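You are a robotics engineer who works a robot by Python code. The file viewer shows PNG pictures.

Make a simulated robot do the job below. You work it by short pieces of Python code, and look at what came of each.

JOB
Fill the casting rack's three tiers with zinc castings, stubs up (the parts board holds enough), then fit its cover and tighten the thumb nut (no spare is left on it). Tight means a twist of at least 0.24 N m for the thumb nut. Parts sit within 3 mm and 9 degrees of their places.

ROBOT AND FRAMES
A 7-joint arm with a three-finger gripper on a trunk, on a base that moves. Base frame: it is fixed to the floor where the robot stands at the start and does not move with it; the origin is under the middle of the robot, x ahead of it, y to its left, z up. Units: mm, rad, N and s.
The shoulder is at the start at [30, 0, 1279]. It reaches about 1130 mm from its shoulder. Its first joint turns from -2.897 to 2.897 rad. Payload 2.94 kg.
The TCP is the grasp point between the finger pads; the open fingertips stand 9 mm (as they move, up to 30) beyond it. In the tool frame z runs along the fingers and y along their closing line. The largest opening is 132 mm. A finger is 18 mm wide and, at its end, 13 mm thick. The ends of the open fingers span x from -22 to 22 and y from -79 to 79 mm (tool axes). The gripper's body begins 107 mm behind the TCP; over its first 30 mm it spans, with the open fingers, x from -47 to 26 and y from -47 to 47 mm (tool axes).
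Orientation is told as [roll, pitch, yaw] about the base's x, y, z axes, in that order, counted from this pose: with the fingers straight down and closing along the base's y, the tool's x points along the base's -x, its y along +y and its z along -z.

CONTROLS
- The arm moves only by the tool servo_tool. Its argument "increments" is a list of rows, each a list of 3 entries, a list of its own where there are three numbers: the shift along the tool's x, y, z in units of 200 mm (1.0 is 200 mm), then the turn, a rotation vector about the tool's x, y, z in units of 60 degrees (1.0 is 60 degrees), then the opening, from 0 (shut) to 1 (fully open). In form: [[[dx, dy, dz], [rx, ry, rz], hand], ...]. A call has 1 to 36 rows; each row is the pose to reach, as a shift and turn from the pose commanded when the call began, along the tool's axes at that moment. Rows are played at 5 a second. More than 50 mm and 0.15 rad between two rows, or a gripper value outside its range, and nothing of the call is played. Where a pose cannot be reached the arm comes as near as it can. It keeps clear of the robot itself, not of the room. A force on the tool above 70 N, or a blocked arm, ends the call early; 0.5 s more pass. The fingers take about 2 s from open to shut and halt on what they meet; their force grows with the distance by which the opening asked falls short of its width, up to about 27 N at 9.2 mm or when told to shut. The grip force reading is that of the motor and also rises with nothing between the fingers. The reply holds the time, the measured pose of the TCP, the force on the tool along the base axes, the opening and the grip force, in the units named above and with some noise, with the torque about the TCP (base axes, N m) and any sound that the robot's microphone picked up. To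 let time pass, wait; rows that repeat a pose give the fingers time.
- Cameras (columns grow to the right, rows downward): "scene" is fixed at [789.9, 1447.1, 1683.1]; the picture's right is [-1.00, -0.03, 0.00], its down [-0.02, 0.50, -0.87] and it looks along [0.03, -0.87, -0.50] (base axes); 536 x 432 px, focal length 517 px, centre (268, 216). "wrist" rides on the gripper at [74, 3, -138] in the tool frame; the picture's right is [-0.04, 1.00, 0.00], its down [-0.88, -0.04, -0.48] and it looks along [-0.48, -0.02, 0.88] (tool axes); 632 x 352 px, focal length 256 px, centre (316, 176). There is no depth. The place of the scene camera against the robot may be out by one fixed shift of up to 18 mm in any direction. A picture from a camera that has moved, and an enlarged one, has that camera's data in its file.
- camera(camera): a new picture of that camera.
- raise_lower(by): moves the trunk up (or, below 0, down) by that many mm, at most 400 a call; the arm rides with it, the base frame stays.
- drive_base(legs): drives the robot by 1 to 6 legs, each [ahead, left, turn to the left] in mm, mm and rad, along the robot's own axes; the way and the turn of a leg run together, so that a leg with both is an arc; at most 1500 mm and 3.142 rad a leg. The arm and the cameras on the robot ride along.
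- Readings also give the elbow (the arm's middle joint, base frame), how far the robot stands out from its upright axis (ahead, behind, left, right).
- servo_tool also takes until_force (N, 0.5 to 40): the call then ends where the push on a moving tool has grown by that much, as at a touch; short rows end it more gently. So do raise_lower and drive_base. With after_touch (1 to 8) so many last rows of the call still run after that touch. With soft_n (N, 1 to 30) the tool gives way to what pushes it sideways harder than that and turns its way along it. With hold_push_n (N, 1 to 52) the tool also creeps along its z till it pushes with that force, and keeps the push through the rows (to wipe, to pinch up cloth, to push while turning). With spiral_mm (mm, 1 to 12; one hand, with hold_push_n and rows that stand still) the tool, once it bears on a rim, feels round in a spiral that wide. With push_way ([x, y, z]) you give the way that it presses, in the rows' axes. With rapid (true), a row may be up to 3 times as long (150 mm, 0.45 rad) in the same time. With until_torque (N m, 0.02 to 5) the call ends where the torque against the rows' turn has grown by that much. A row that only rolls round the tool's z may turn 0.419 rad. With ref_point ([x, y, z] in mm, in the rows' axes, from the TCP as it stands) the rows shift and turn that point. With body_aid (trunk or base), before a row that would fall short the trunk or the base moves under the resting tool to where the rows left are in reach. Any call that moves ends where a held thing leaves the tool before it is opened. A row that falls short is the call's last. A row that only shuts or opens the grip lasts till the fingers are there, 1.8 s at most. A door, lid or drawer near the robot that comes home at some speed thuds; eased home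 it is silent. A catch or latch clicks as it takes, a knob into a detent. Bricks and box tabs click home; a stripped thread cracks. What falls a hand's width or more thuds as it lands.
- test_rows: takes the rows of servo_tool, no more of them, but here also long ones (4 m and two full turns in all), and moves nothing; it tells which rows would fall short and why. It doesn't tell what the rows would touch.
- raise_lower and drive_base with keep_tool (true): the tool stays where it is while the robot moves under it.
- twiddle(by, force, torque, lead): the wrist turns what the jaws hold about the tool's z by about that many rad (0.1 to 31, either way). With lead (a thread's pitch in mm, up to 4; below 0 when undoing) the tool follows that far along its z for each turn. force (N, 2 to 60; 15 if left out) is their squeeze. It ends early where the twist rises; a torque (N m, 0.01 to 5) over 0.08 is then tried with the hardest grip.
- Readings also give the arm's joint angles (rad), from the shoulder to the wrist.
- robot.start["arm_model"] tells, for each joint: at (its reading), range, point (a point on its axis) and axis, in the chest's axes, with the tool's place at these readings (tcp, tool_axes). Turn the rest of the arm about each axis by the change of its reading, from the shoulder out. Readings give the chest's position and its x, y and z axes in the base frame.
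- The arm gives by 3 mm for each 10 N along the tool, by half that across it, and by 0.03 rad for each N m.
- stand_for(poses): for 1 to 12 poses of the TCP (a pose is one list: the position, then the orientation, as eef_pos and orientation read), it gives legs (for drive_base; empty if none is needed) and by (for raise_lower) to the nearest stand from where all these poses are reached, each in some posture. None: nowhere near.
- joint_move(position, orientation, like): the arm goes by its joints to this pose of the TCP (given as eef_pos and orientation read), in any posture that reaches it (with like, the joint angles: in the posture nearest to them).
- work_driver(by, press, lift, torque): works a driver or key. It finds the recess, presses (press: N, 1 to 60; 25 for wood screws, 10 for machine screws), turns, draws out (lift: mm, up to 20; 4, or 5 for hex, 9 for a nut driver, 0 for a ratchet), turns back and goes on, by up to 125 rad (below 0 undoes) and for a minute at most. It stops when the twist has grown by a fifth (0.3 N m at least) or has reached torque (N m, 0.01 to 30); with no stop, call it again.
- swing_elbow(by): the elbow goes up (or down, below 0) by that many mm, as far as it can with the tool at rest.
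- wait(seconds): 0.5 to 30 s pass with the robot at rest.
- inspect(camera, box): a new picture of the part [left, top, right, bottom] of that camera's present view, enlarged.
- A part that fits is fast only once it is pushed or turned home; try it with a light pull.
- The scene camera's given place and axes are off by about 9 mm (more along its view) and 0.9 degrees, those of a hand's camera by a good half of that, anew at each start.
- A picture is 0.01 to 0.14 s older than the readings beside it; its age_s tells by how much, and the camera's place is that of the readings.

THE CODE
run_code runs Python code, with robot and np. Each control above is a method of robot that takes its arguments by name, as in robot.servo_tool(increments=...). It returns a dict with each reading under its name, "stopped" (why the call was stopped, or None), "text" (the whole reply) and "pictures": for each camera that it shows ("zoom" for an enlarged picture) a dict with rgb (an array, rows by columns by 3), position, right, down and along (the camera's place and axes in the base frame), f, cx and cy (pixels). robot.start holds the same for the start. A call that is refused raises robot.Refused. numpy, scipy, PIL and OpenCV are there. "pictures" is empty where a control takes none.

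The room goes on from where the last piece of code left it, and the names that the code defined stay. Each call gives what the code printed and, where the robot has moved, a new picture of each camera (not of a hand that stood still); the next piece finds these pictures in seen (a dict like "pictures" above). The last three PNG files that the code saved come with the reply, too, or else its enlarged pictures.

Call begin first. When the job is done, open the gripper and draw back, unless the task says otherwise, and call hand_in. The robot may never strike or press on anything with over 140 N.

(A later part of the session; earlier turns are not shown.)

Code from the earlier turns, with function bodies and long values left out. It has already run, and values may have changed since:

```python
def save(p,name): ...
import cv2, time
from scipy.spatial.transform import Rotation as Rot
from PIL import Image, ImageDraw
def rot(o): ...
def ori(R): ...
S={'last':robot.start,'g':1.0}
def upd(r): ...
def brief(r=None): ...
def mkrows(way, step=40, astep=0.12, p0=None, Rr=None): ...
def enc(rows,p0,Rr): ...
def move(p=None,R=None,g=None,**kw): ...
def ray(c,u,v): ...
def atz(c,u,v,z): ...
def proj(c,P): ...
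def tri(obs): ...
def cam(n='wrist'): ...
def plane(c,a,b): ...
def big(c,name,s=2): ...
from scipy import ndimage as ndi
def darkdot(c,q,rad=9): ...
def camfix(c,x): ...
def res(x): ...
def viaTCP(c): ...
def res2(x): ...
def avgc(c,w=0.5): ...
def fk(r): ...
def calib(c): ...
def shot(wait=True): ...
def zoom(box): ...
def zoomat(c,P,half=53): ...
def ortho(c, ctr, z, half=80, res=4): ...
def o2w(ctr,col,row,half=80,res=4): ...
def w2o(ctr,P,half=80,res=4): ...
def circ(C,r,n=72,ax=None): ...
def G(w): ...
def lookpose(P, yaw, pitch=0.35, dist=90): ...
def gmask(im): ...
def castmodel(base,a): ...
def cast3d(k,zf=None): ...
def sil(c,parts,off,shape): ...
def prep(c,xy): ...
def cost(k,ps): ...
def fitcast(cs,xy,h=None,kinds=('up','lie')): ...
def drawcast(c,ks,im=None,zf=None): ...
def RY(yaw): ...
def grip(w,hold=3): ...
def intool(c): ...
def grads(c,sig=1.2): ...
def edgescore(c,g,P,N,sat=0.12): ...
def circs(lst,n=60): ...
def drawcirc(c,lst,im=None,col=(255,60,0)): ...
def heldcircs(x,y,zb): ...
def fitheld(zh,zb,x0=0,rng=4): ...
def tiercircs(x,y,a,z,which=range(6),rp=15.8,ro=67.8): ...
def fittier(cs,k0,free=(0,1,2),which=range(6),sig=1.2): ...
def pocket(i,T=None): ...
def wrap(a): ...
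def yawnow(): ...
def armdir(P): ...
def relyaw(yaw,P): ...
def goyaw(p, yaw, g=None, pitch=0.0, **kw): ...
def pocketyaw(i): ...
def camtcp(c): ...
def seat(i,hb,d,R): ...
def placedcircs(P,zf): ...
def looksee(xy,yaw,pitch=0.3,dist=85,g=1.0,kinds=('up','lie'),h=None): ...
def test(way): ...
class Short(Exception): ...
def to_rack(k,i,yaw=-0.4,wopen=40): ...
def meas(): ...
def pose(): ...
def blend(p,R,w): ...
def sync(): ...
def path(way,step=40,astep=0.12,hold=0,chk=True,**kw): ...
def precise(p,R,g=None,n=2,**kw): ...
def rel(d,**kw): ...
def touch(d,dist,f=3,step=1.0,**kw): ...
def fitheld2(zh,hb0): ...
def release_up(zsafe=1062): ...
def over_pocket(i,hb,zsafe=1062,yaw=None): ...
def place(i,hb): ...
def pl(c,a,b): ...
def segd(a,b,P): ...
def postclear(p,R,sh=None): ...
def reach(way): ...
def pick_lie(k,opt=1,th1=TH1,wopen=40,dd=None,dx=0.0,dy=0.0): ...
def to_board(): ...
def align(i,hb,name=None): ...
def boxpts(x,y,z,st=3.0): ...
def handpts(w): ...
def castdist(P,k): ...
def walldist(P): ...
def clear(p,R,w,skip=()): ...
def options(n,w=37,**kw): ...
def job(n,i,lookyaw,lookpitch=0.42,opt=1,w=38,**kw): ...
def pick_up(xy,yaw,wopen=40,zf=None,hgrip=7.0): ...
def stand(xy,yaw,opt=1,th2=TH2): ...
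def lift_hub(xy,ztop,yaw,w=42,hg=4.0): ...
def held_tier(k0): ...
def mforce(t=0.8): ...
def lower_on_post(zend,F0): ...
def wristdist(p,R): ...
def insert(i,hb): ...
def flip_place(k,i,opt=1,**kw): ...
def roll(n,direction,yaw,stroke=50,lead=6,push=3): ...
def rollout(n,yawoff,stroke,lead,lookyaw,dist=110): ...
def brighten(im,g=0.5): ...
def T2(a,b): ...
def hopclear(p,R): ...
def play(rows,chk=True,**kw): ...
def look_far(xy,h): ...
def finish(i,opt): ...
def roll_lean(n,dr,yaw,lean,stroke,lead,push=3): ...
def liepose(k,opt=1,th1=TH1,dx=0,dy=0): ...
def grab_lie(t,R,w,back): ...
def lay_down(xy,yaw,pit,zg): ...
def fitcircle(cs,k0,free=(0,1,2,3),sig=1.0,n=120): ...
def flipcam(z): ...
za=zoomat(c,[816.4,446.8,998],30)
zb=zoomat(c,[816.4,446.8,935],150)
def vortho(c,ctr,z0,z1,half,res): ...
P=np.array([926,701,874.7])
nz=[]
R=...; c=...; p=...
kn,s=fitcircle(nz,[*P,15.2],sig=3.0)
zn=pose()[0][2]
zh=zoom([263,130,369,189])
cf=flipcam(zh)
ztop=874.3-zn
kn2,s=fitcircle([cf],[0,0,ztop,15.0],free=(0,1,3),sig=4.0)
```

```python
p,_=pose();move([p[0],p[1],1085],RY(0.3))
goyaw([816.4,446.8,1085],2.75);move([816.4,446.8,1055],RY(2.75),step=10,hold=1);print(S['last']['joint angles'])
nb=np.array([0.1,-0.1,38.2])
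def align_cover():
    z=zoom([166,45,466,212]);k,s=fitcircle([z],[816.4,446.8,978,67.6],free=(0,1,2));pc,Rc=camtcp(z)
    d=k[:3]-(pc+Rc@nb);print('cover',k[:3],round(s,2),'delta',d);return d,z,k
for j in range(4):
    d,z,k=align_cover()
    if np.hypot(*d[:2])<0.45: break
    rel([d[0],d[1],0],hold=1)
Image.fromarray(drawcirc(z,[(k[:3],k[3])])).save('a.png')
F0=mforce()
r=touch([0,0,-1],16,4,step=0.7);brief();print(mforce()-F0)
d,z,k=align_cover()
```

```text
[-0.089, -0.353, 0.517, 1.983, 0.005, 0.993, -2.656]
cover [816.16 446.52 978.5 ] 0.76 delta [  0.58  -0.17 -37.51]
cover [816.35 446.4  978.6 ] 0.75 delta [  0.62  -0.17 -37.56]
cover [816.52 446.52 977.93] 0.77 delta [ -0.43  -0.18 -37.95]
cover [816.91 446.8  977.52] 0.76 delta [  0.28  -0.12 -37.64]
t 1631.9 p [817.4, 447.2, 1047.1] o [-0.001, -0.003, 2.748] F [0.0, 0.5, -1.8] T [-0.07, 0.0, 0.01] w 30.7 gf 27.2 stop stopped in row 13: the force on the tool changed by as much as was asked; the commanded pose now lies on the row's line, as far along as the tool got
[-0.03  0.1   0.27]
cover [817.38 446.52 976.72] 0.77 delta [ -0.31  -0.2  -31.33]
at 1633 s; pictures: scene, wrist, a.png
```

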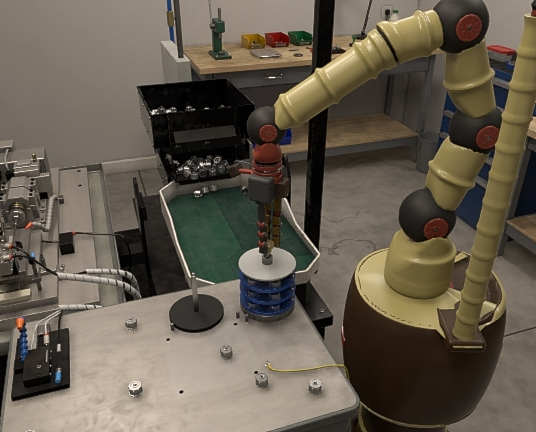

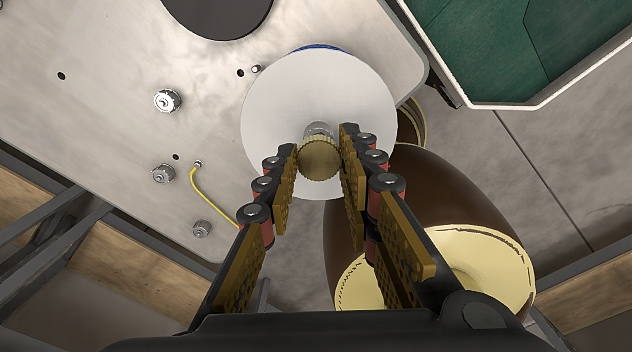

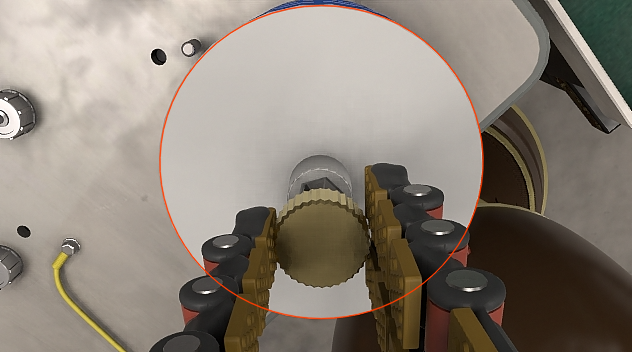

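```python
def spin(dyaw,step=0.15,**kw):
    p,R=pose();n=int(np.ceil(abs(dyaw)/step));rows=[(p,R@Rot.from_rotvec([0,0,-dyaw*(i+1)/n]).as_matrix(),S['g']) for i in range(n)]
    return play(rows,chk=False,**kw)
r=rel([0,0,0],hold=6,hold_push_n=5);brief();d,z,k=align_cover()
r=spin(-2.7,hold_push_n=5,until_torque=0.15);brief();d,z,k=align_cover()
if not r['stopped']:
    r=spin(-2.6,hold_push_n=5,until_torque=0.15);brief();d,z,k=align_cover()
print(r['text'])
z=robot.inspect(camera='scene',box=[237,225,297,273])['pictures']['zoom'];save(z,'a.png')
```

```text
t 1634.2 p [814.5, 446.3, 1039.7] o [-0.001, -0.005, 2.748] F [-3.7, 0.2, 5.0] T [0.0, 0.09, -0.02] w 30.7 gf 26.6 stop None
cover [816.09 446.29 976.75] 0.77 delta [  0.67  -0.36 -24.33]
t 1638.5 p [817.2, 447.4, 1039.8] o [-0.001, -0.005, 0.05] F [-1.6, 0.8, 3.5] T [0.02, 0.0, 0.01] w 30.7 gf 26.9 stop None
cover [817.31 446.63 978.47] 0.72 delta [ -0.27   0.09 -22.82]
t 1642.5 p [816.4, 445.9, 1040.3] o [0.0, -0.003, -2.547] F [-3.8, 0.6, 4.5] T [0.02, -0.07, 0.03] w 30.7 gf 27.2 stop None
cover [816.37 447.53 977.96] 0.75 delta [  0.49   0.55 -23.59]
clock: 1642.5
eef_pos: [816.4, 445.9, 1040.3]
orientation: [0.0, -0.003, -2.547]
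force: [-3.8, 0.6, 4.5]
wrist_torque: [0.02, -0.07, 0.03]
grip_width: 30.7
gripper_force: 27.2
joint angles: [-0.091, -0.33, 0.518, 2.0, 0.0, 0.955, 2.644]
elbow: [454.0, 412.8, 1513.8]
joints allow a turn about the tool's z of: [0.349, -5.585]
trunk travel left (down, up): [-154.0, 386.0]
robot x, y, heading: [417.6, 410.7, 0.003]
stands out: [488.0, 293.0, 275.0, 270.0]
chest position: [417.8, 411.0, 1089.5]
chest axes: [[1.0, 0.0047, -0.0013], [-0.0047, 1.0, -0.0011], [0.0013, 0.0011, 1.0]]
at 1643 s; pictures: scene, wrist, a.png
```

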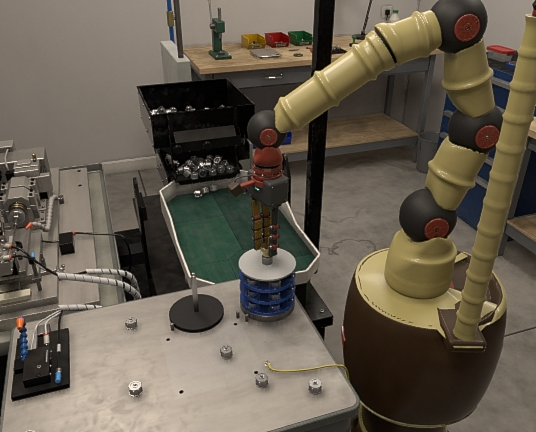

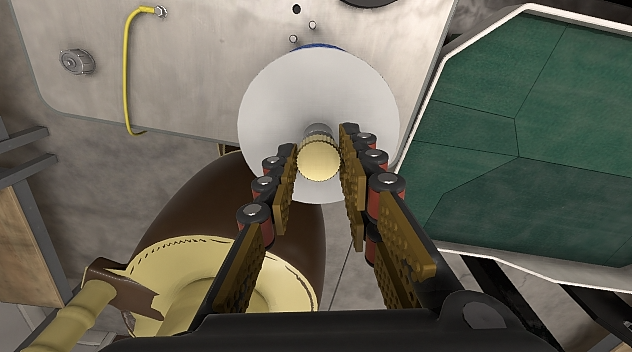

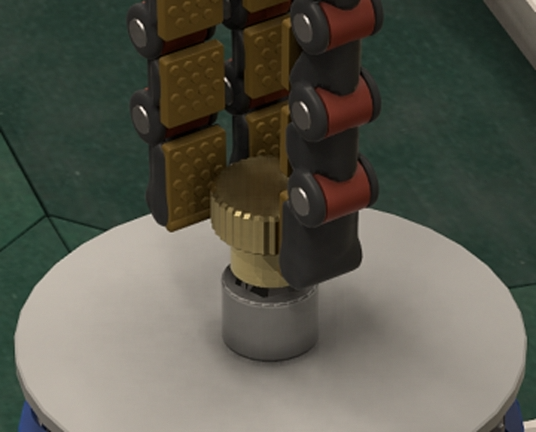

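```python
rel([-0.6,0.1,1.5],hold=1);print(mforce()-F0)
r=touch([0,0,1],4,4,step=0.5);brief();print(r['stopped']);print(mforce()-F0);d,z,k=align_cover()
```

```text
[-1.15  0.55  2.72]
t 1645.6 p [816.4, 446.0, 1040.4] o [0.002, -0.003, -2.547] F [0.1, 0.2, -2.6] T [0.0, -0.02, -0.01] w 30.7 gf 26.9 stop stopped in row 7: the force on the tool changed by as much as was asked; the commanded pose now lies on the row's line, as far along as the tool got
stopped in row 7: the force on the tool changed by as much as was asked; the commanded pose now lies on the row's line, as far along as the tool got
[-0.45  0.21 -0.78]
cover [816.1  447.52 978.02] 0.75 delta [  0.48   0.56 -23.6 ]
at 1646 s; pictures: scene, wrist, 1511_zoom.png
```

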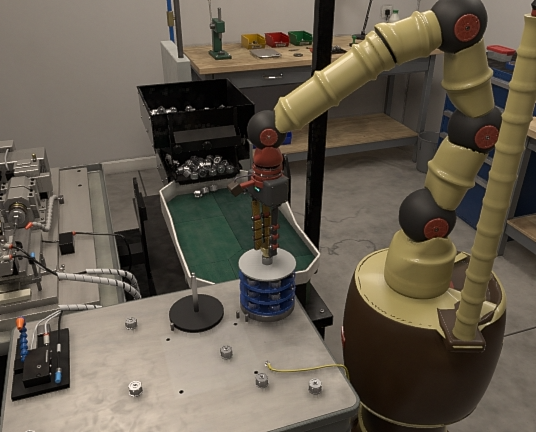

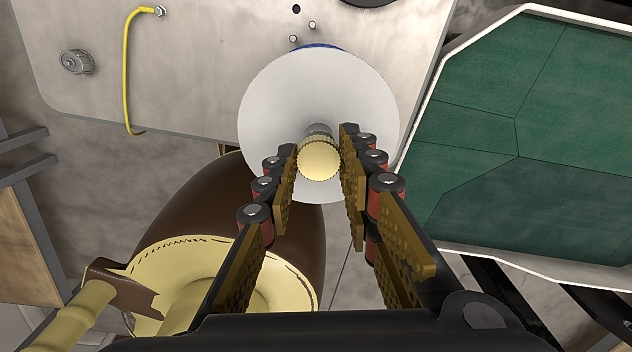

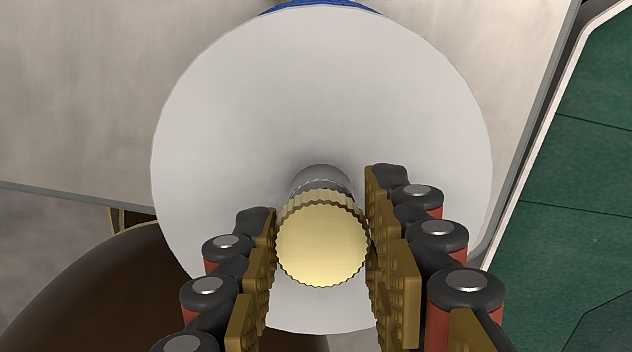

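```python
grip(42,hold=2);spin(3.2,step=0.14);brief();d,z,k=align_cover()
if np.hypot(*d[:2])>0.6: rel([d[0],d[1],0],hold=1);d,z,k=align_cover()
r=upd(robot.twiddle(by=18,force=15,torque=0.33,lead=1.25));sync();S['g']=r['grip_width']/132;print(r['text'])
z=robot.inspect(camera='scene',box=[237,225,297,273])['pictures']['zoom'];save(z,'a.png')
```

```text
t 1653.2 p [816.0, 446.2, 1040.4] o [-0.005, 0.001, 0.65] F [-0.7, -0.1, 0.5] T [0.01, -0.02, 0.02] w 41.8 gf 0.1 stop None
cover [816.98 446.54 978.47] 0.67 delta [  0.59   0.29 -22.83]
cover [817.2  446.67 978.64] 0.68 delta [  0.78   0.32 -23.2 ]
clock: 1713.4
eef_pos: [816.4, 446.2, 1036.6]
orientation: [-0.012, 0.009, -1.654]
force: [-0.2, 0.0, -0.4]
mean force: [-0.14, -0.01, -0.17]
wrist_torque: [-0.04, -0.01, 0.0]
grip_width: 45.6
gripper_force: 0.2
joint angles: [-0.082, -0.298, 0.476, 2.026, 0.016, 0.944, 1.73]
elbow: [464.0, 411.1, 1515.3]
trunk travel left (down, up): [-154.0, 386.0]
robot x, y, heading: [417.7, 410.7, 0.003]
stands out: [457.0, 293.0, 274.0, 270.0]
chest position: [418.5, 410.6, 1089.1]
chest axes: [[1.0, 0.0047, -0.0024], [-0.0047, 1.0, -0.0011], [0.0024, 0.0011, 1.0]]
fingers rolled: 17.994
strokes: 7
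at 1713 s; pictures: scene, wrist, a.png
```

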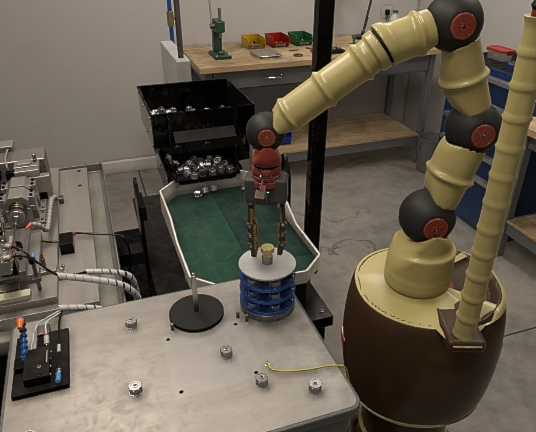

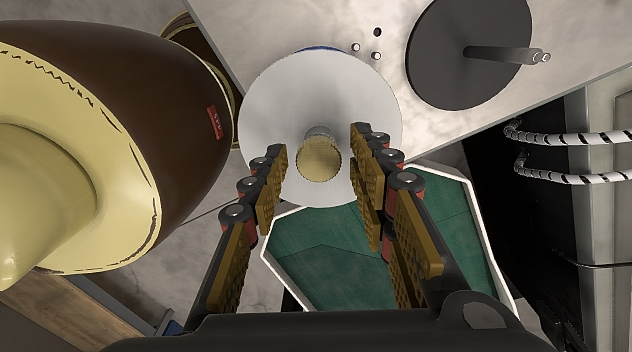

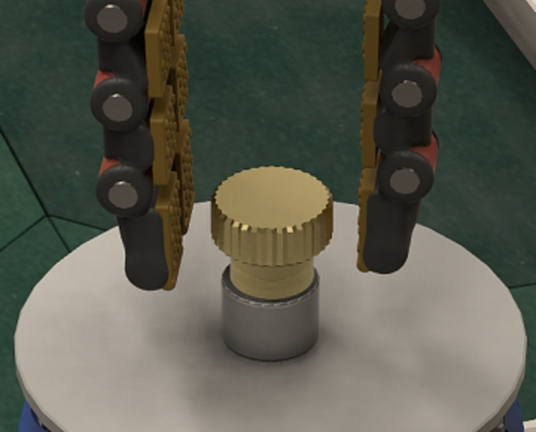

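```python
p,_=pose();move(p,RY(yawnow()),hold=1);spin(2.3,step=0.14);brief()
d,z,k=align_cover()
if np.hypot(*d[:2])>0.6: rel([d[0],d[1],0],hold=1);d,z,k=align_cover()
r=upd(robot.twiddle(by=18,force=15,torque=0.33,lead=1.25));sync();S['g']=r['grip_width']/132;print(r['text'])
z=robot.inspect(camera='scene',box=[225,238,315,328])['pictures']['zoom'];save(z,'a.png')
```

```text
t 1717.8 p [816.3, 446.7, 1035.5] o [-0.005, 0.001, 0.653] F [0.3, -0.3, 0.6] T [-0.01, 0.01, 0.0] w 45.6 gf 0.0 stop None
cover [817.7  446.81 977.27] 0.68 delta [  0.46   0.26 -19.67]
clock: 1733.2
eef_pos: [816.3, 447.4, 1034.6]
orientation: [0.002, -0.006, -1.991]
force: [0.3, 0.3, 0.3]
mean force: [-0.31, 0.21, 0.32]
wrist_torque: [0.0, -0.02, 0.01]
grip_width: 45.6
gripper_force: 0.1
joint angles: [-0.096, -0.302, 0.476, 2.035, -0.005, 0.932, 2.094]
elbow: [459.8, 410.9, 1516.7]
trunk travel left (down, up): [-154.0, 386.0]
robot x, y, heading: [417.7, 410.7, 0.003]
stands out: [455.0, 293.0, 274.0, 270.0]
chest position: [418.4, 410.6, 1089.1]
chest axes: [[1.0, 0.0047, -0.0024], [-0.0047, 1.0, -0.0011], [0.0024, 0.0011, 1.0]]
fingers rolled: 2.443
strokes: 3
stopped: the twist at the wrist rose to the torque asked for
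at 1733 s; pictures: scene, wrist, a.png
```

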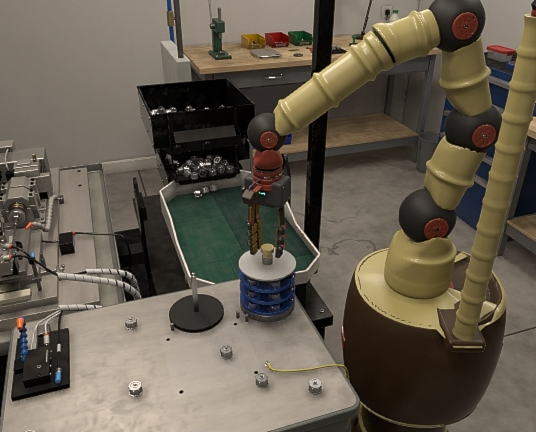

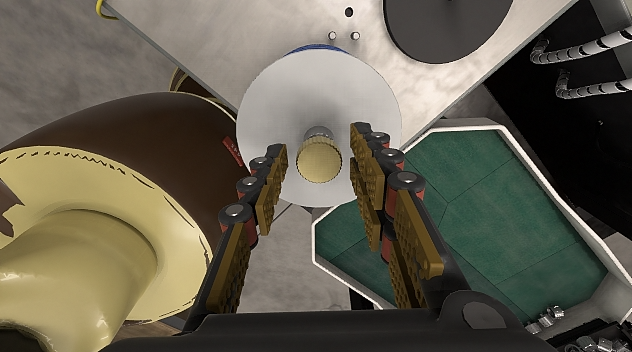

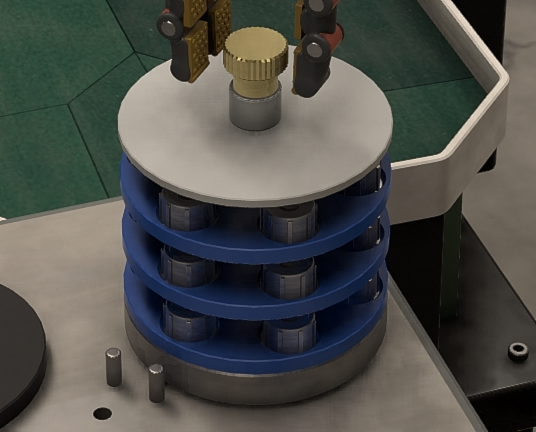

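```python
def tq(n=5):
    v=[]
    for i in range(n): r=upd(robot.wait(seconds=0.5));v.append(r['wrist_torque'][2])
    return float(np.mean(v))
za=robot.inspect(camera='scene',box=[252,242,282,266])['pictures']['zoom']
grip(18,hold=3);brief();t0=tq();print('zero',t0,mforce())
for i in range(14):
    r=spin(-0.01);t=tq(4)-t0;print(i,r['orientation'][2],round(t,3))
    if abs(t)>0.29: break
r=spin(0.01*(i+1)*0.8);print(round(tq(3)-t0,3))
grip(46,hold=3)
zb=robot.inspect(camera='scene',box=[252,242,282,266])['pictures']['zoom']
Image.fromarray(np.hstack([za['rgb'],zb['rgb']])).save('a.png')
```

```text
t 1734.8 p [816.5, 447.7, 1035.3] o [0.0, -0.009, -1.987] F [-0.5, 0.5, -0.1] T [0.03, 0.04, 0.08] w 30.8 gf 27.1 stop None
zero 0.062 [-0.7   0.43 -0.14]
0 -1.987 -0.022
1 -1.994 0.06
2 -2.005 0.063
3 -2.014 0.066
4 -2.026 0.088
5 -2.036 0.071
6 -2.049 0.076
7 -2.054 0.055
8 -2.065 0.083
9 -2.074 0.098
10 -2.083 0.076
11 -2.093 0.083
12 -2.104 0.083
13 -2.118 0.073
-0.089
at 1775 s; pictures: scene, wrist, a.png
```

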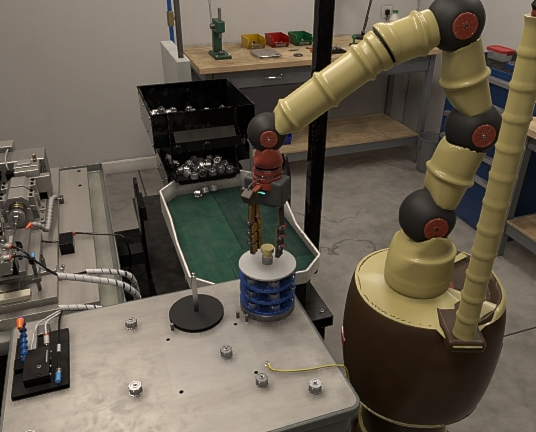

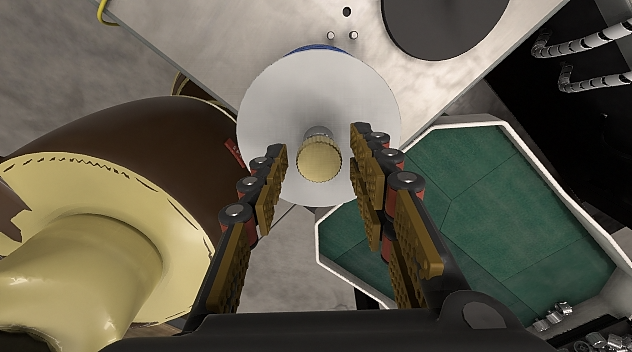

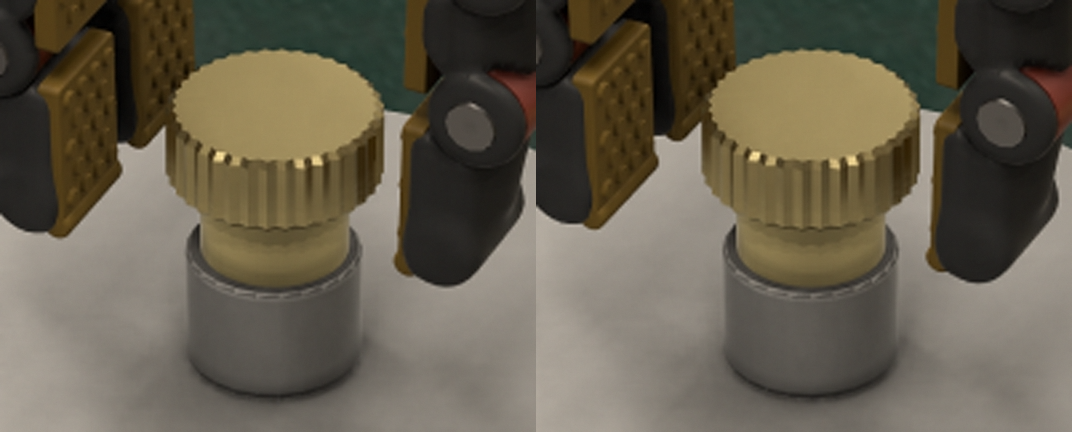

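```python
tz=tq(6);print('open zero',tz)
grip(0,hold=3);brief()
def snap():
    w=zoom([283,135,353,174]);s=robot.inspect(camera='scene',box=[225,238,315,328])['pictures']['zoom'];return w,s
def toothphase(w):
    cf=flipcam(w);t=np.linspace(0,2*np.pi,1440,endpoint=False);g=cv2.GaussianBlur(w['rgb'].astype(np.float32).mean(2),(0,0),1)
    k,_=fitcircle([cf],[0,0,-14.4,15.0],free=(0,1),sig=5.0);out=[]
    P=k[:3]+15.1*np.stack([np.cos(t),np.sin(t),0*t],-1);q=(proj(cf,P)-0.5).astype(np.float32)
    v=cv2.remap(g,q[None,:,0],q[None,:,1],cv2.INTER_LINEAR)[0];v=v-ndi.uniform_filter1d(v,40,mode='wrap');v*=(np.cos(t)>0.5)
    F=np.fft.rfft(v);n=28+np.argmax(np.abs(F[28:48]));return n,round(float(np.angle(F[36])/36),4)
sn=[snap()];print(toothphase(sn[0][0]),round(tq(4),3))
for i in range(4):
    r=spin(-0.06,step=0.02);t1=r['wrist_torque'][2];t=tq(4);sn.append(snap());print(r['orientation'][2],'right after',t1,'settled',round(t,3),toothphase(sn[-1][0]))
Image.fromarray(np.vstack([np.hstack([sn[i][0]['rgb'],cv2.resize(sn[i][1]['rgb'],(437,352))]) for i in (0,1,4)])).save('a.png')
```

```text
open zero 0.0016666666666666672
t 1779.8 p [816.4, 447.7, 1035.6] o [0.006, -0.003, -2.015] F [-1.4, 0.4, 1.5] T [0.03, 0.0, -0.02] w 30.9 gf 26.8 stop None
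(np.int64(43), -0.0427) 0.015
-2.065 right after 0.3 settled 0.147 (np.int64(38), 0.0143)
-2.126 right after 0.31 settled 0.138 (np.int64(42), -0.0396)
-2.182 right after 0.34 settled 0.152 (np.int64(38), -0.0531)
-2.244 right after 0.29 settled 0.145 (np.int64(41), -0.0749)
at 1793 s; pictures: scene, wrist, a.png
```

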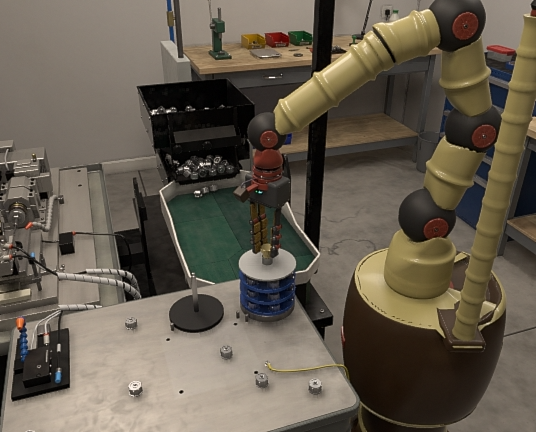

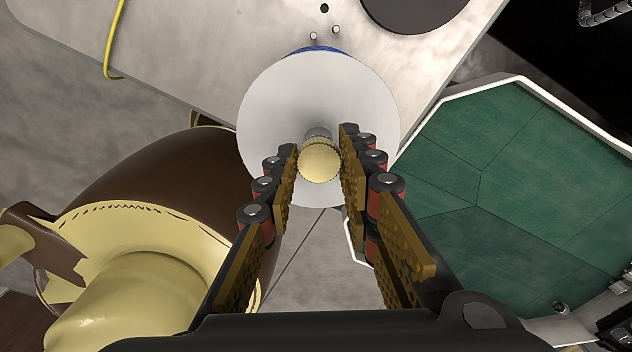

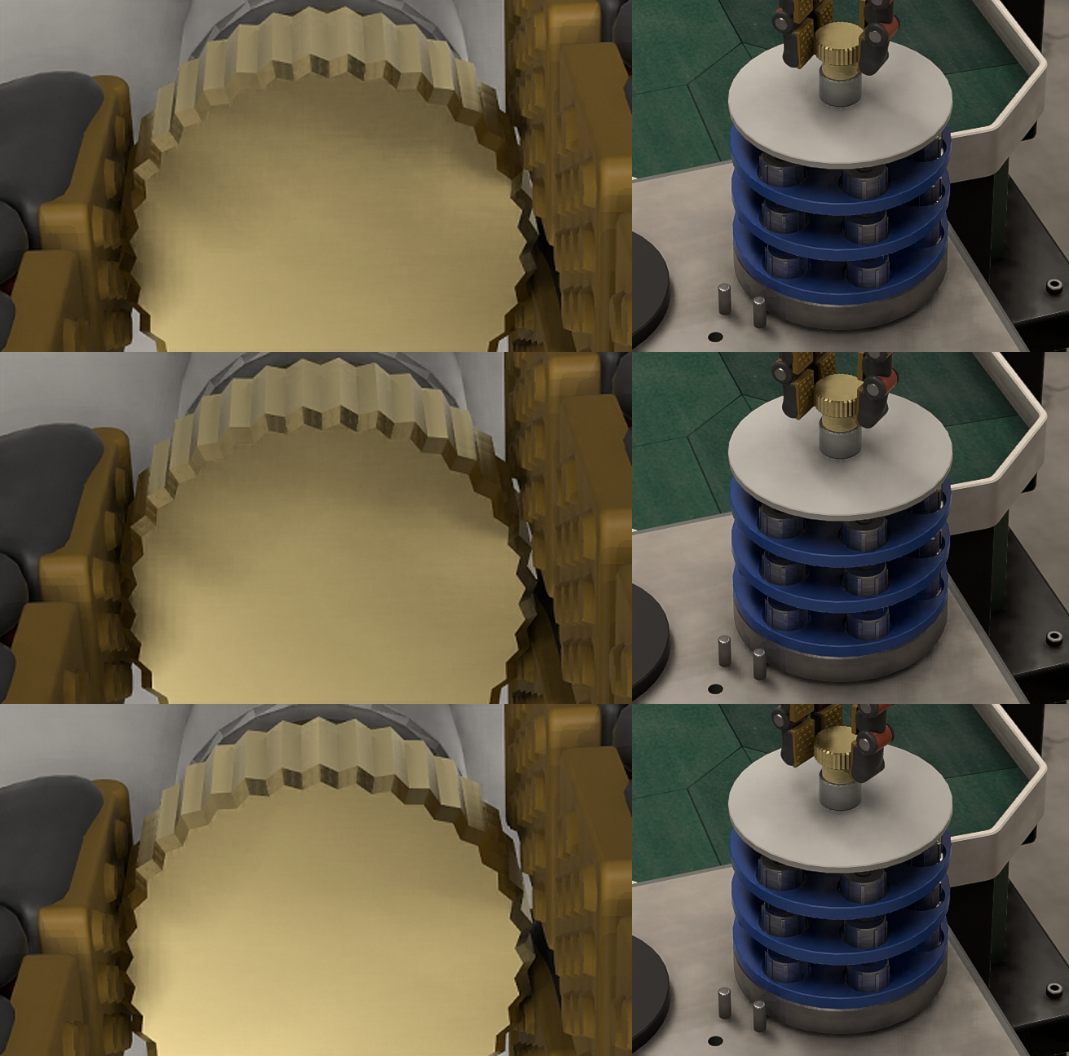

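```python
def phase(w,n=36):
    cf=flipcam(w);t=np.linspace(np.pi-0.7,np.pi+0.7,561);im=w['rgb'].astype(np.float32);y=(im[...,0]-im[...,2])/(im[...,0]+im[...,2]+5)
    rr=np.arange(14,18,0.05);P=np.array([0,0,-25.4])+rr[:,None,None]*np.stack([np.cos(t),np.sin(t),0*t],-1)[None]
    q=(proj(cf,P)-0.5).astype(np.float32);v=cv2.remap(y,q[...,0],q[...,1],cv2.INTER_LINEAR,borderMode=cv2.BORDER_REPLICATE)
    e=(v>0.1).sum(0)*0.05;e=e-np.polyval(np.polyfit(t-np.pi,e,3),t-np.pi);e*=np.hanning(len(t))
    amp={m:abs((e*np.exp(-1j*m*t)).sum()) for m in range(30,44)}
    return -np.angle((e*np.exp(-1j*n*t)).sum())/n,max(amp,key=amp.get)
def nutworld(w):
    ph,m=phase(w);R=w['R'];yw=np.arctan2(-R[0,1],R[1,1]);return round(float((ph+yw)%(2*np.pi/36)),3),m
print([nutworld(w) for w,s in sn])
for i in range(3):
    r=spin(-0.08,step=0.02);t1=r['wrist_torque'][2];w=snap()[0];print(r['orientation'][2],'right after',t1,'nut angle mod tooth',nutworld(w),[l for l in r['text'].split('\n') if 'sound' in l])
```

```text
[(0.11, 35), (0.083, 35), (0.069, 34), (0.046, 34), (0.002, 34)]
-2.322 right after 0.31 nut angle mod tooth (0.101, 34) []
-2.398 right after 0.38 nut angle mod tooth (0.03, 34) []
-2.478 right after 0.4 nut angle mod tooth (0.132, 34) []
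at 1796 s; pictures: scene, wrist, 1660_zoom.png, 1662_zoom.png, 1663_zoom.png
```

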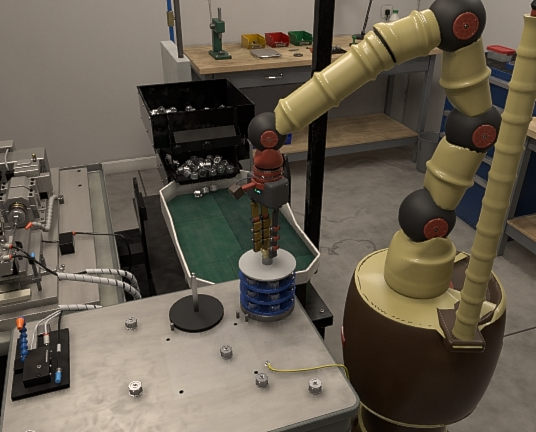

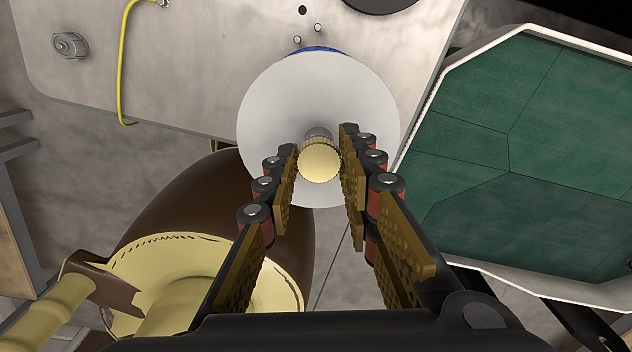

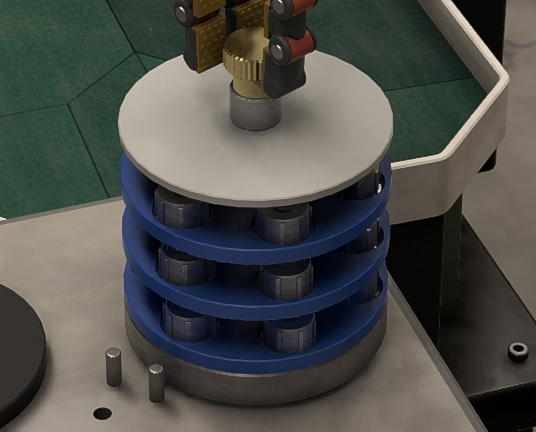

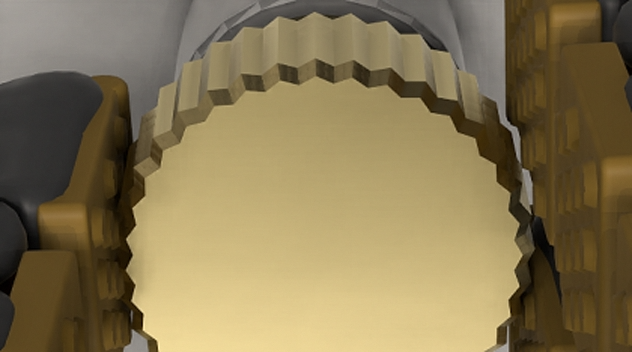

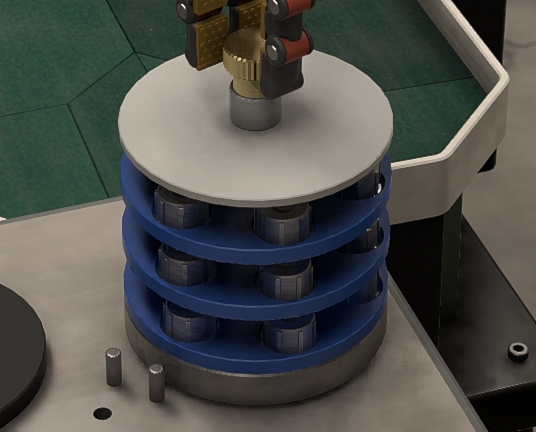

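```python
for i in range(5):
    r=upd(robot.wait(seconds=0.5));w=zoom([283,135,353,174]);print(r['clock'],r['wrist_torque'],r['grip_width'],r['force'],nutworld(w))
for i in range(3):
    r=spin(-0.012);t1=r['wrist_torque'][2];w=zoom([283,135,353,174]);a1=nutworld(w);r2=upd(robot.wait(seconds=0.5));w=zoom([283,135,353,174]);print(r['orientation'][2],t1,a1,r2['wrist_torque'][2],nutworld(w))
save(w,'a.png')
```

```text
1796.9 [0.03, -0.03, 0.26] 30.9 [3.5, 0.5, 1.3] (0.133, 34)
1797.4 [0.03, -0.04, 0.22] 30.9 [2.8, 1.0, 1.3] (0.133, 34)
1797.9 [0.05, -0.02, 0.2] 30.9 [3.1, 0.5, 0.7] (0.133, 34)
1798.4 [0.04, 0.0, 0.17] 30.9 [3.1, 0.3, 0.3] (0.134, 34)
1798.9 [0.05, -0.01, 0.16] 30.9 [3.2, 0.0, 1.4] (0.134, 34)
-2.492 0.31 (0.122, 34) 0.24 (0.122, 34)
-2.503 0.34 (0.111, 34) 0.2 (0.112, 34)
-2.515 0.36 (0.101, 34) 0.24 (0.101, 34)
at 1801 s; pictures: scene, wrist, a.png
```

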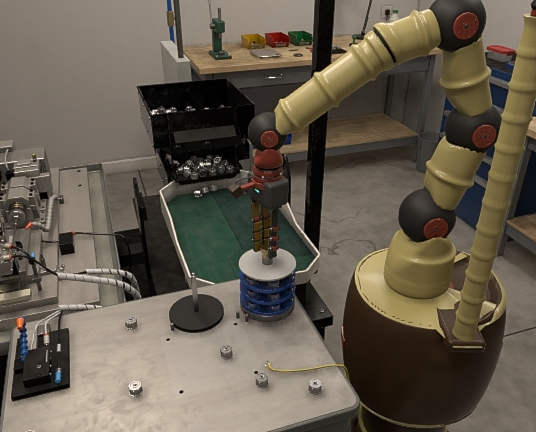

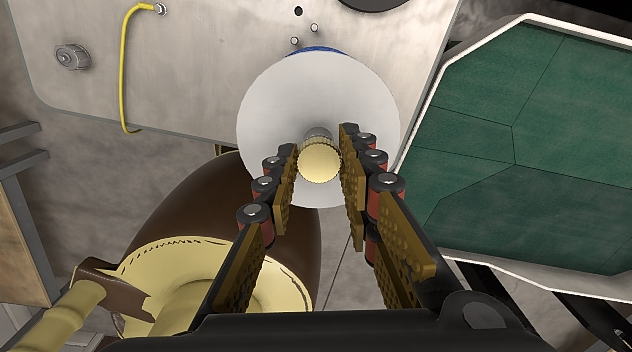

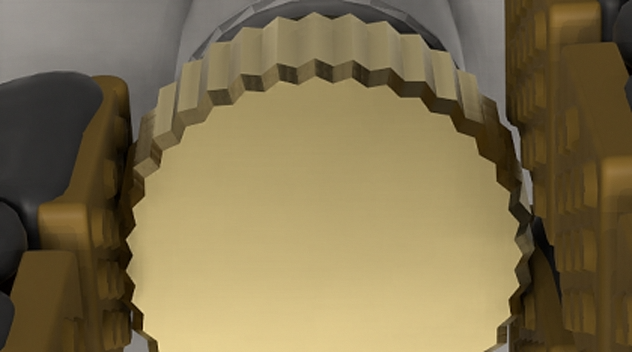

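```python
grip(50,hold=3);rel([0,0,20],step=8);p,R=pose();move([p[0],p[1],1095],R)
goyaw([880,600,1095],-1.9,1.0)
R=rot([0,-0.8,-1.9]);move([870,590,1090],R);move([862,570,1020],R);c=shot();za=zoomat(c,[816.4,446.8,1003],40);zb=zoomat(c,[816.4,446.8,940],160)
Image.fromarray(vortho(za,[816.4,446.8],982,1024,25,14)).save('a.png');big(zb,'b.png',2)
```

```text
at 1810 s; pictures: scene, wrist, a.png, b.png
```

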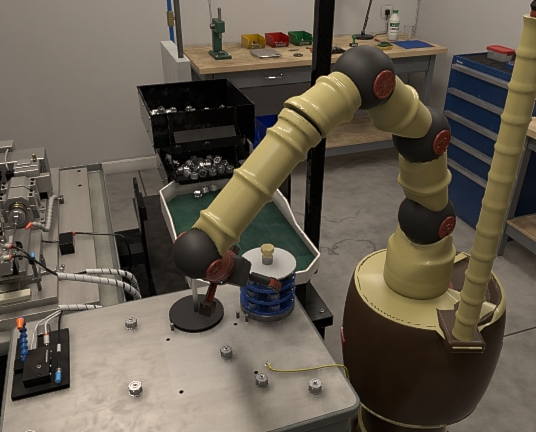

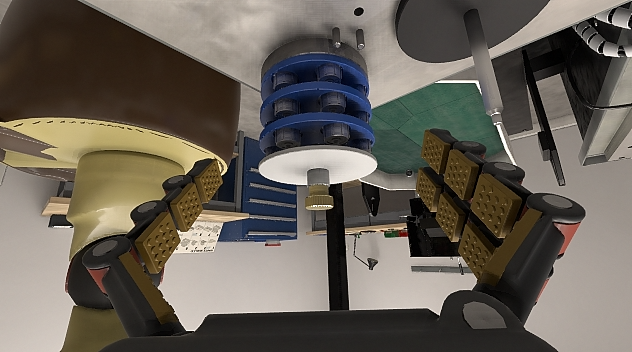

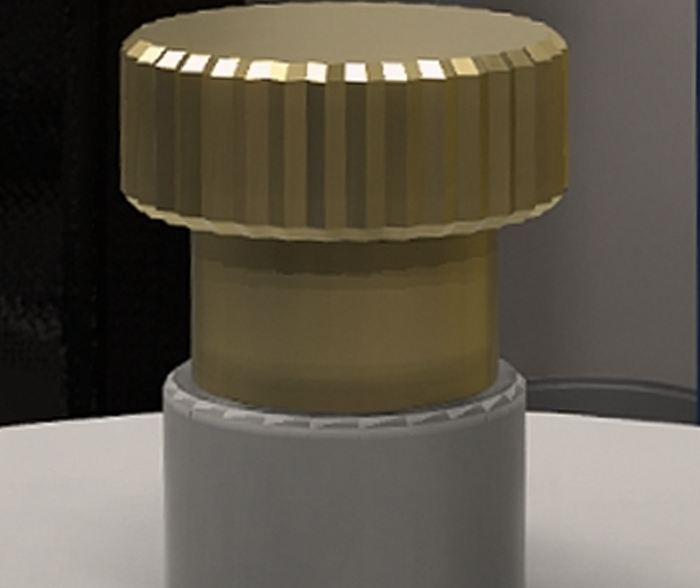

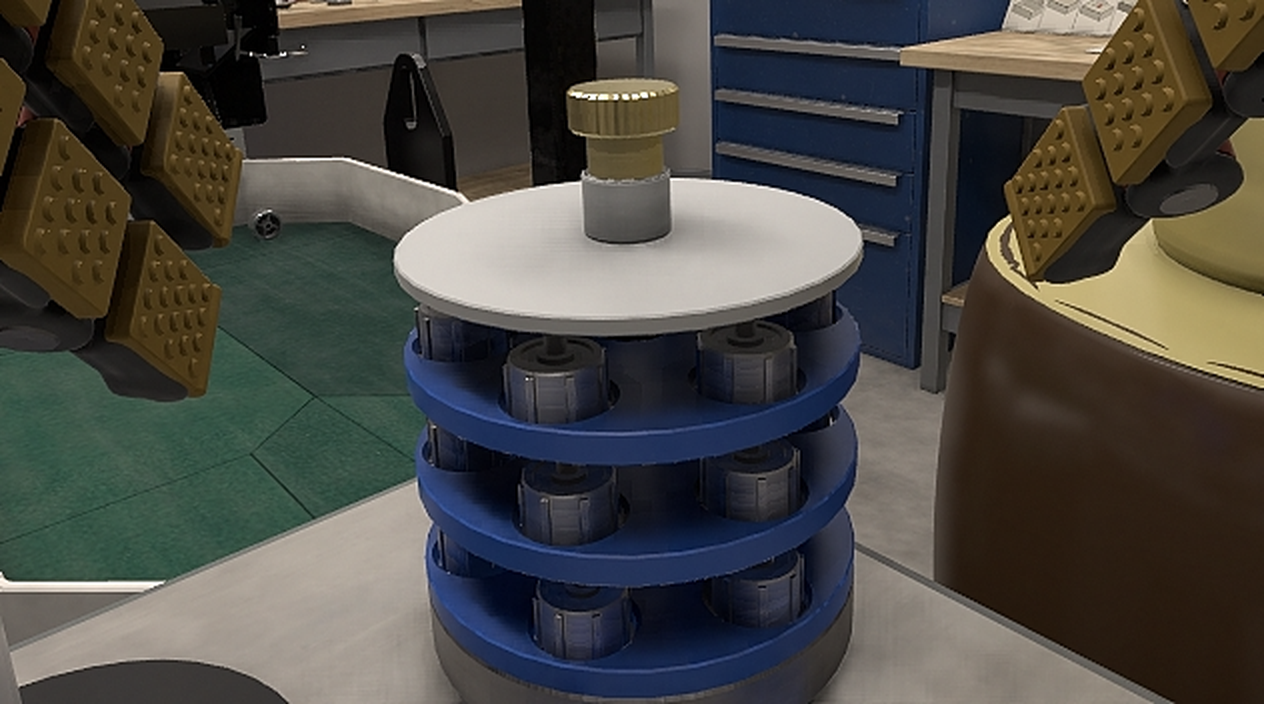

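```python
zc=zoomat(c,[830,485,915],78)
def unroll(c,r,z0,z1,a0,a1,res=6,ctr=(816.4,446.8)):
    a=np.radians(np.arange(a0,a1,np.degrees(1/res/50)));zz=z1-(np.arange(int((z1-z0)*res))+0.5)/res
    P=np.stack([ctr[0]+r*np.cos(a)[None]+0*zz[:,None],ctr[1]+r*np.sin(a)[None]+0*zz[:,None],zz[:,None]+0*a[None]],-1);uv=proj(c,P).astype(np.float32)-0.5
    return cv2.remap(c['rgb'],uv[...,0],uv[...,1],cv2.INTER_CUBIC)
def tierangles(z):
    g=grads(z,1.0);out=[]
    for zt in (879.3,913.8,947.8):
        # rim first, for the centre seen in this picture
        best=[]
        for a in np.radians(np.arange(-16,-2,0.2)):
            for dz in (-1.5,-1,-0.5,0,0.5,1,1.5):
                L=[]
                for i in (1,2):
                    C=np.array([816.4+50*np.cos(a+i*np.pi/3),446.8+50*np.sin(a+i*np.pi/3)]);L+=[((*C,zt+dz),15.85),((*C,zt+dz+12.6),11.9),((*C,zt+dz+12.6),9.6)]
                P,N=circs(L,60);v=z['position']-P;m=(N[:,:2]*v[:,:2]).sum(1)>-20
                best.append((edgescore(z,g,P[m],N[m],0.2),a,dz,L))
        s,a,dz,L=max(best,key=lambda t:t[0]);out.append((round(float(np.degrees(a)),1),dz,round(float(s),2),L))
    return out
o=tierangles(zb);print([t[:3] for t in o])
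im=brighten(zb['rgb'],0.6)
for t in o: im=drawcirc(zb,t[3],im)
Image.fromarray(im[::-1,::-1]).resize((1264,704),Image.LANCZOS).save('a.png')
```

```text
[(-8.0, 0.5, 0.58), (-12.2, 0.5, 0.63), (-13.2, 1, 0.59)]
at 1810 s; pictures: a.png
```

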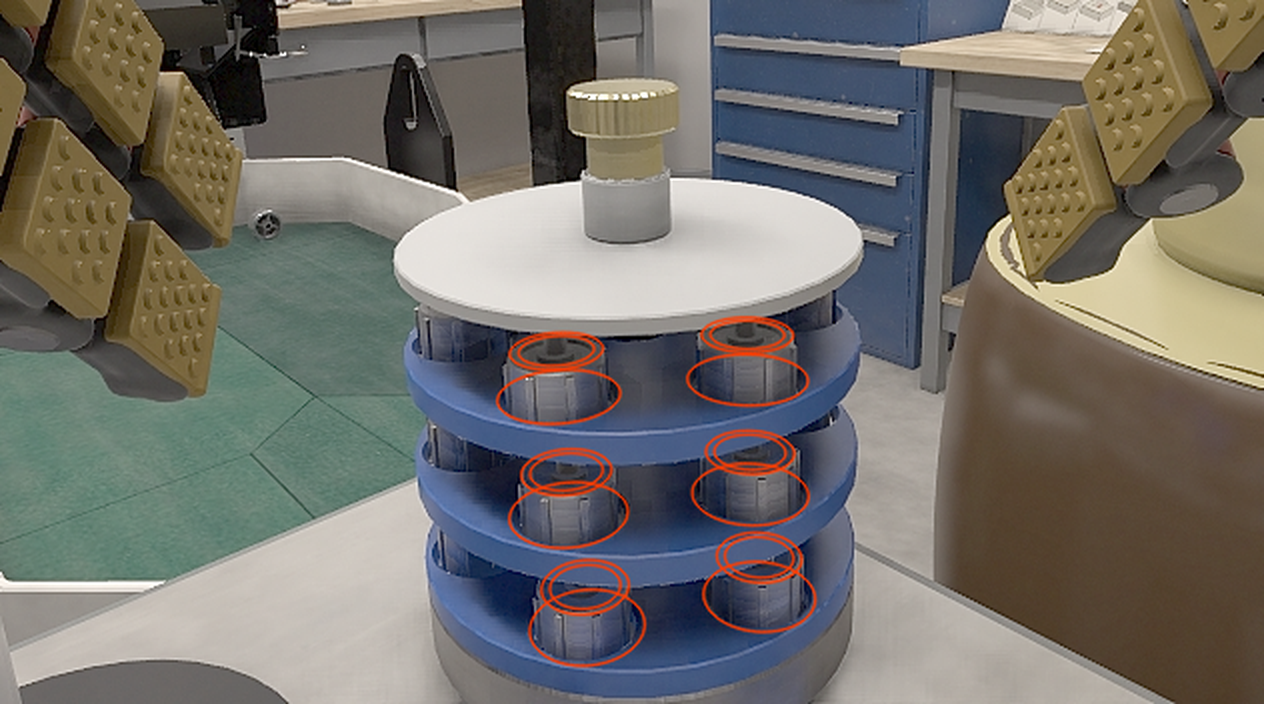

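```python
REF=sn[0][1]['rgb']
def shifts(show=None):
    z=robot.inspect(camera='scene',box=[225,238,315,328])['pictures']['zoom'];im=z['rgb'];out=[]
    f=lambda a:np.log(cv2.GaussianBlur(a.astype(np.float32),(0,0),0.8)+5)
    A,B=f(REF),f(im)
    for (u,v) in ((290,335),(289,280),(289,225)):
        T=A[v-13:v+13,u-36:u+36];W=B[v-16:v+16,u-54:u+54];m=cv2.matchTemplate(W,T,cv2.TM_CCOEFF_NORMED);j,i=np.unravel_index(m.argmax(),m.shape)
        i=min(max(i,1),m.shape[1]-2);a,b,c_=m[j,i-1:i+2];out.append((i-18+0.5*(a-c_)/(a-2*b+c_))/2.03)
    if show: Image.fromarray(np.hstack([brighten(REF,0.6),brighten(im,0.6)])).save(show)
    return np.round(out,1)
move([870,590,1090],rot([0,-0.8,-1.9]));move([880,600,1095],RY(-1.9))
goyaw([816.5,446.9,1095],-1.0,G(46));move([816.5,446.9,1050],RY(-1.0),step=15,hold=1)
print('tier turn deg (1,2,3)',shifts())
r=move([816.5,446.9,1035],RY(-1.0),step=4,until_force=4);brief()
for j in range(3):
    d,z,k=align_cover()
    if np.hypot(*d[:2])<0.5: break
    rel([d[0],d[1],0],hold=1)
grip(0,hold=3);brief()
for i in range(10):
    r=spin(0.06,step=0.02);s_=shifts();print(r['orientation'][2],r['wrist_torque'][2],s_)
    if s_[2]>0.5: break
shifts('a.png')
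```

```text
tier turn deg (1,2,3) [ 0.  -0.6 -1. ]
t 1817.6 p [816.9, 448.1, 1035.3] o [0.0, 0.001, -1.002] F [-0.7, 0.8, 0.4] T [-0.02, 0.02, -0.01] w 45.9 gf 0.0 stop None
cover [816.51 446.56 978.43] 0.79 delta [  0.36  -0.61 -18.42]
cover [816.52 446.94 979.04] 0.79 delta [ -0.03   0.22 -17.64]
t 1819.9 p [817.3, 446.5, 1034.3] o [-0.004, 0.0, -1.002] F [-0.1, 0.7, -0.2] T [-0.01, -0.01, 0.03] w 30.9 gf 27.1 stop None
-0.947 -0.23 [ 0.  -0.5 -0.8]
-0.885 -0.19 [ 0.  -0.4 -0.5]
-0.828 -0.23 [ 0.  -0.3 -0.4]
-0.767 -0.26 [ 0.  -0.1 -0.3]
-0.707 -0.27 [ 0. -0. -0.]
-0.648 -0.19 [-0.   0.1  0.2]
-0.586 -0.17 [0.  0.1 0.3]
-0.522 -0.2 [0.  0.2 0.5]
-0.468 -0.24 [0.  0.3 0.7]
at 1828 s; pictures: scene, wrist, a.png
```

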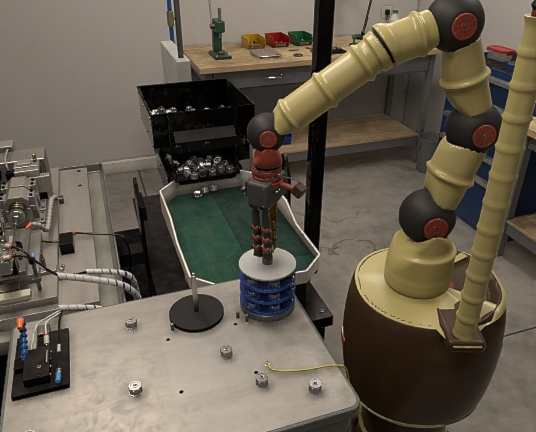

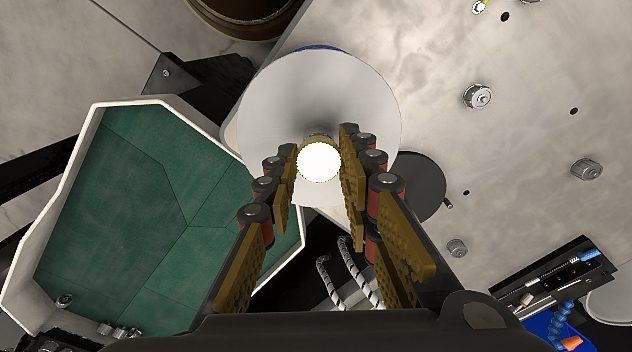

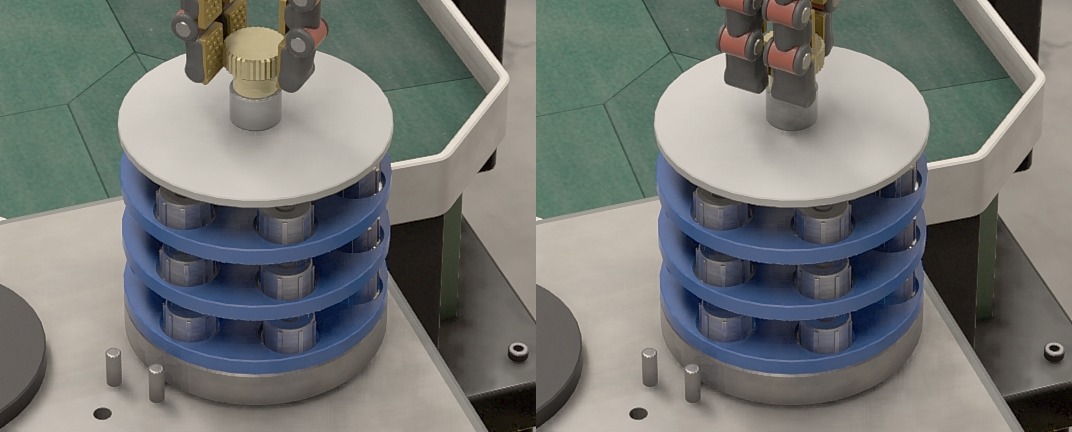

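```python
for i in range(16):
    r=spin(0.04,step=0.005);s_=shifts();print(r['orientation'][2],r['wrist_torque'][2],s_)
    if s_[2]>3.0 or abs(r['wrist_torque'][2])<0.06: break
shifts('a.png')
```

```text
-0.422 -0.12 [0.  0.4 0.9]
-0.385 -0.18 [0.  0.6 1.1]
-0.343 -0.15 [0.  0.8 1.4]
-0.304 -0.17 [0.  0.8 1.6]
-0.264 -0.13 [0.  1.  1.8]
-0.228 -0.18 [0.  1.1 2.1]
-0.183 -0.15 [0.  1.2 2.2]
-0.145 -0.16 [0.  1.4 2.4]
-0.108 -0.12 [0.  1.5 2.6]
-0.066 -0.13 [-0.   1.6  2.7]
-0.027 -0.16 [-0.   1.7  3. ]
0.017 -0.02 [-0.   1.8  3.2]
at 1849 s; pictures: scene, wrist, a.png
```

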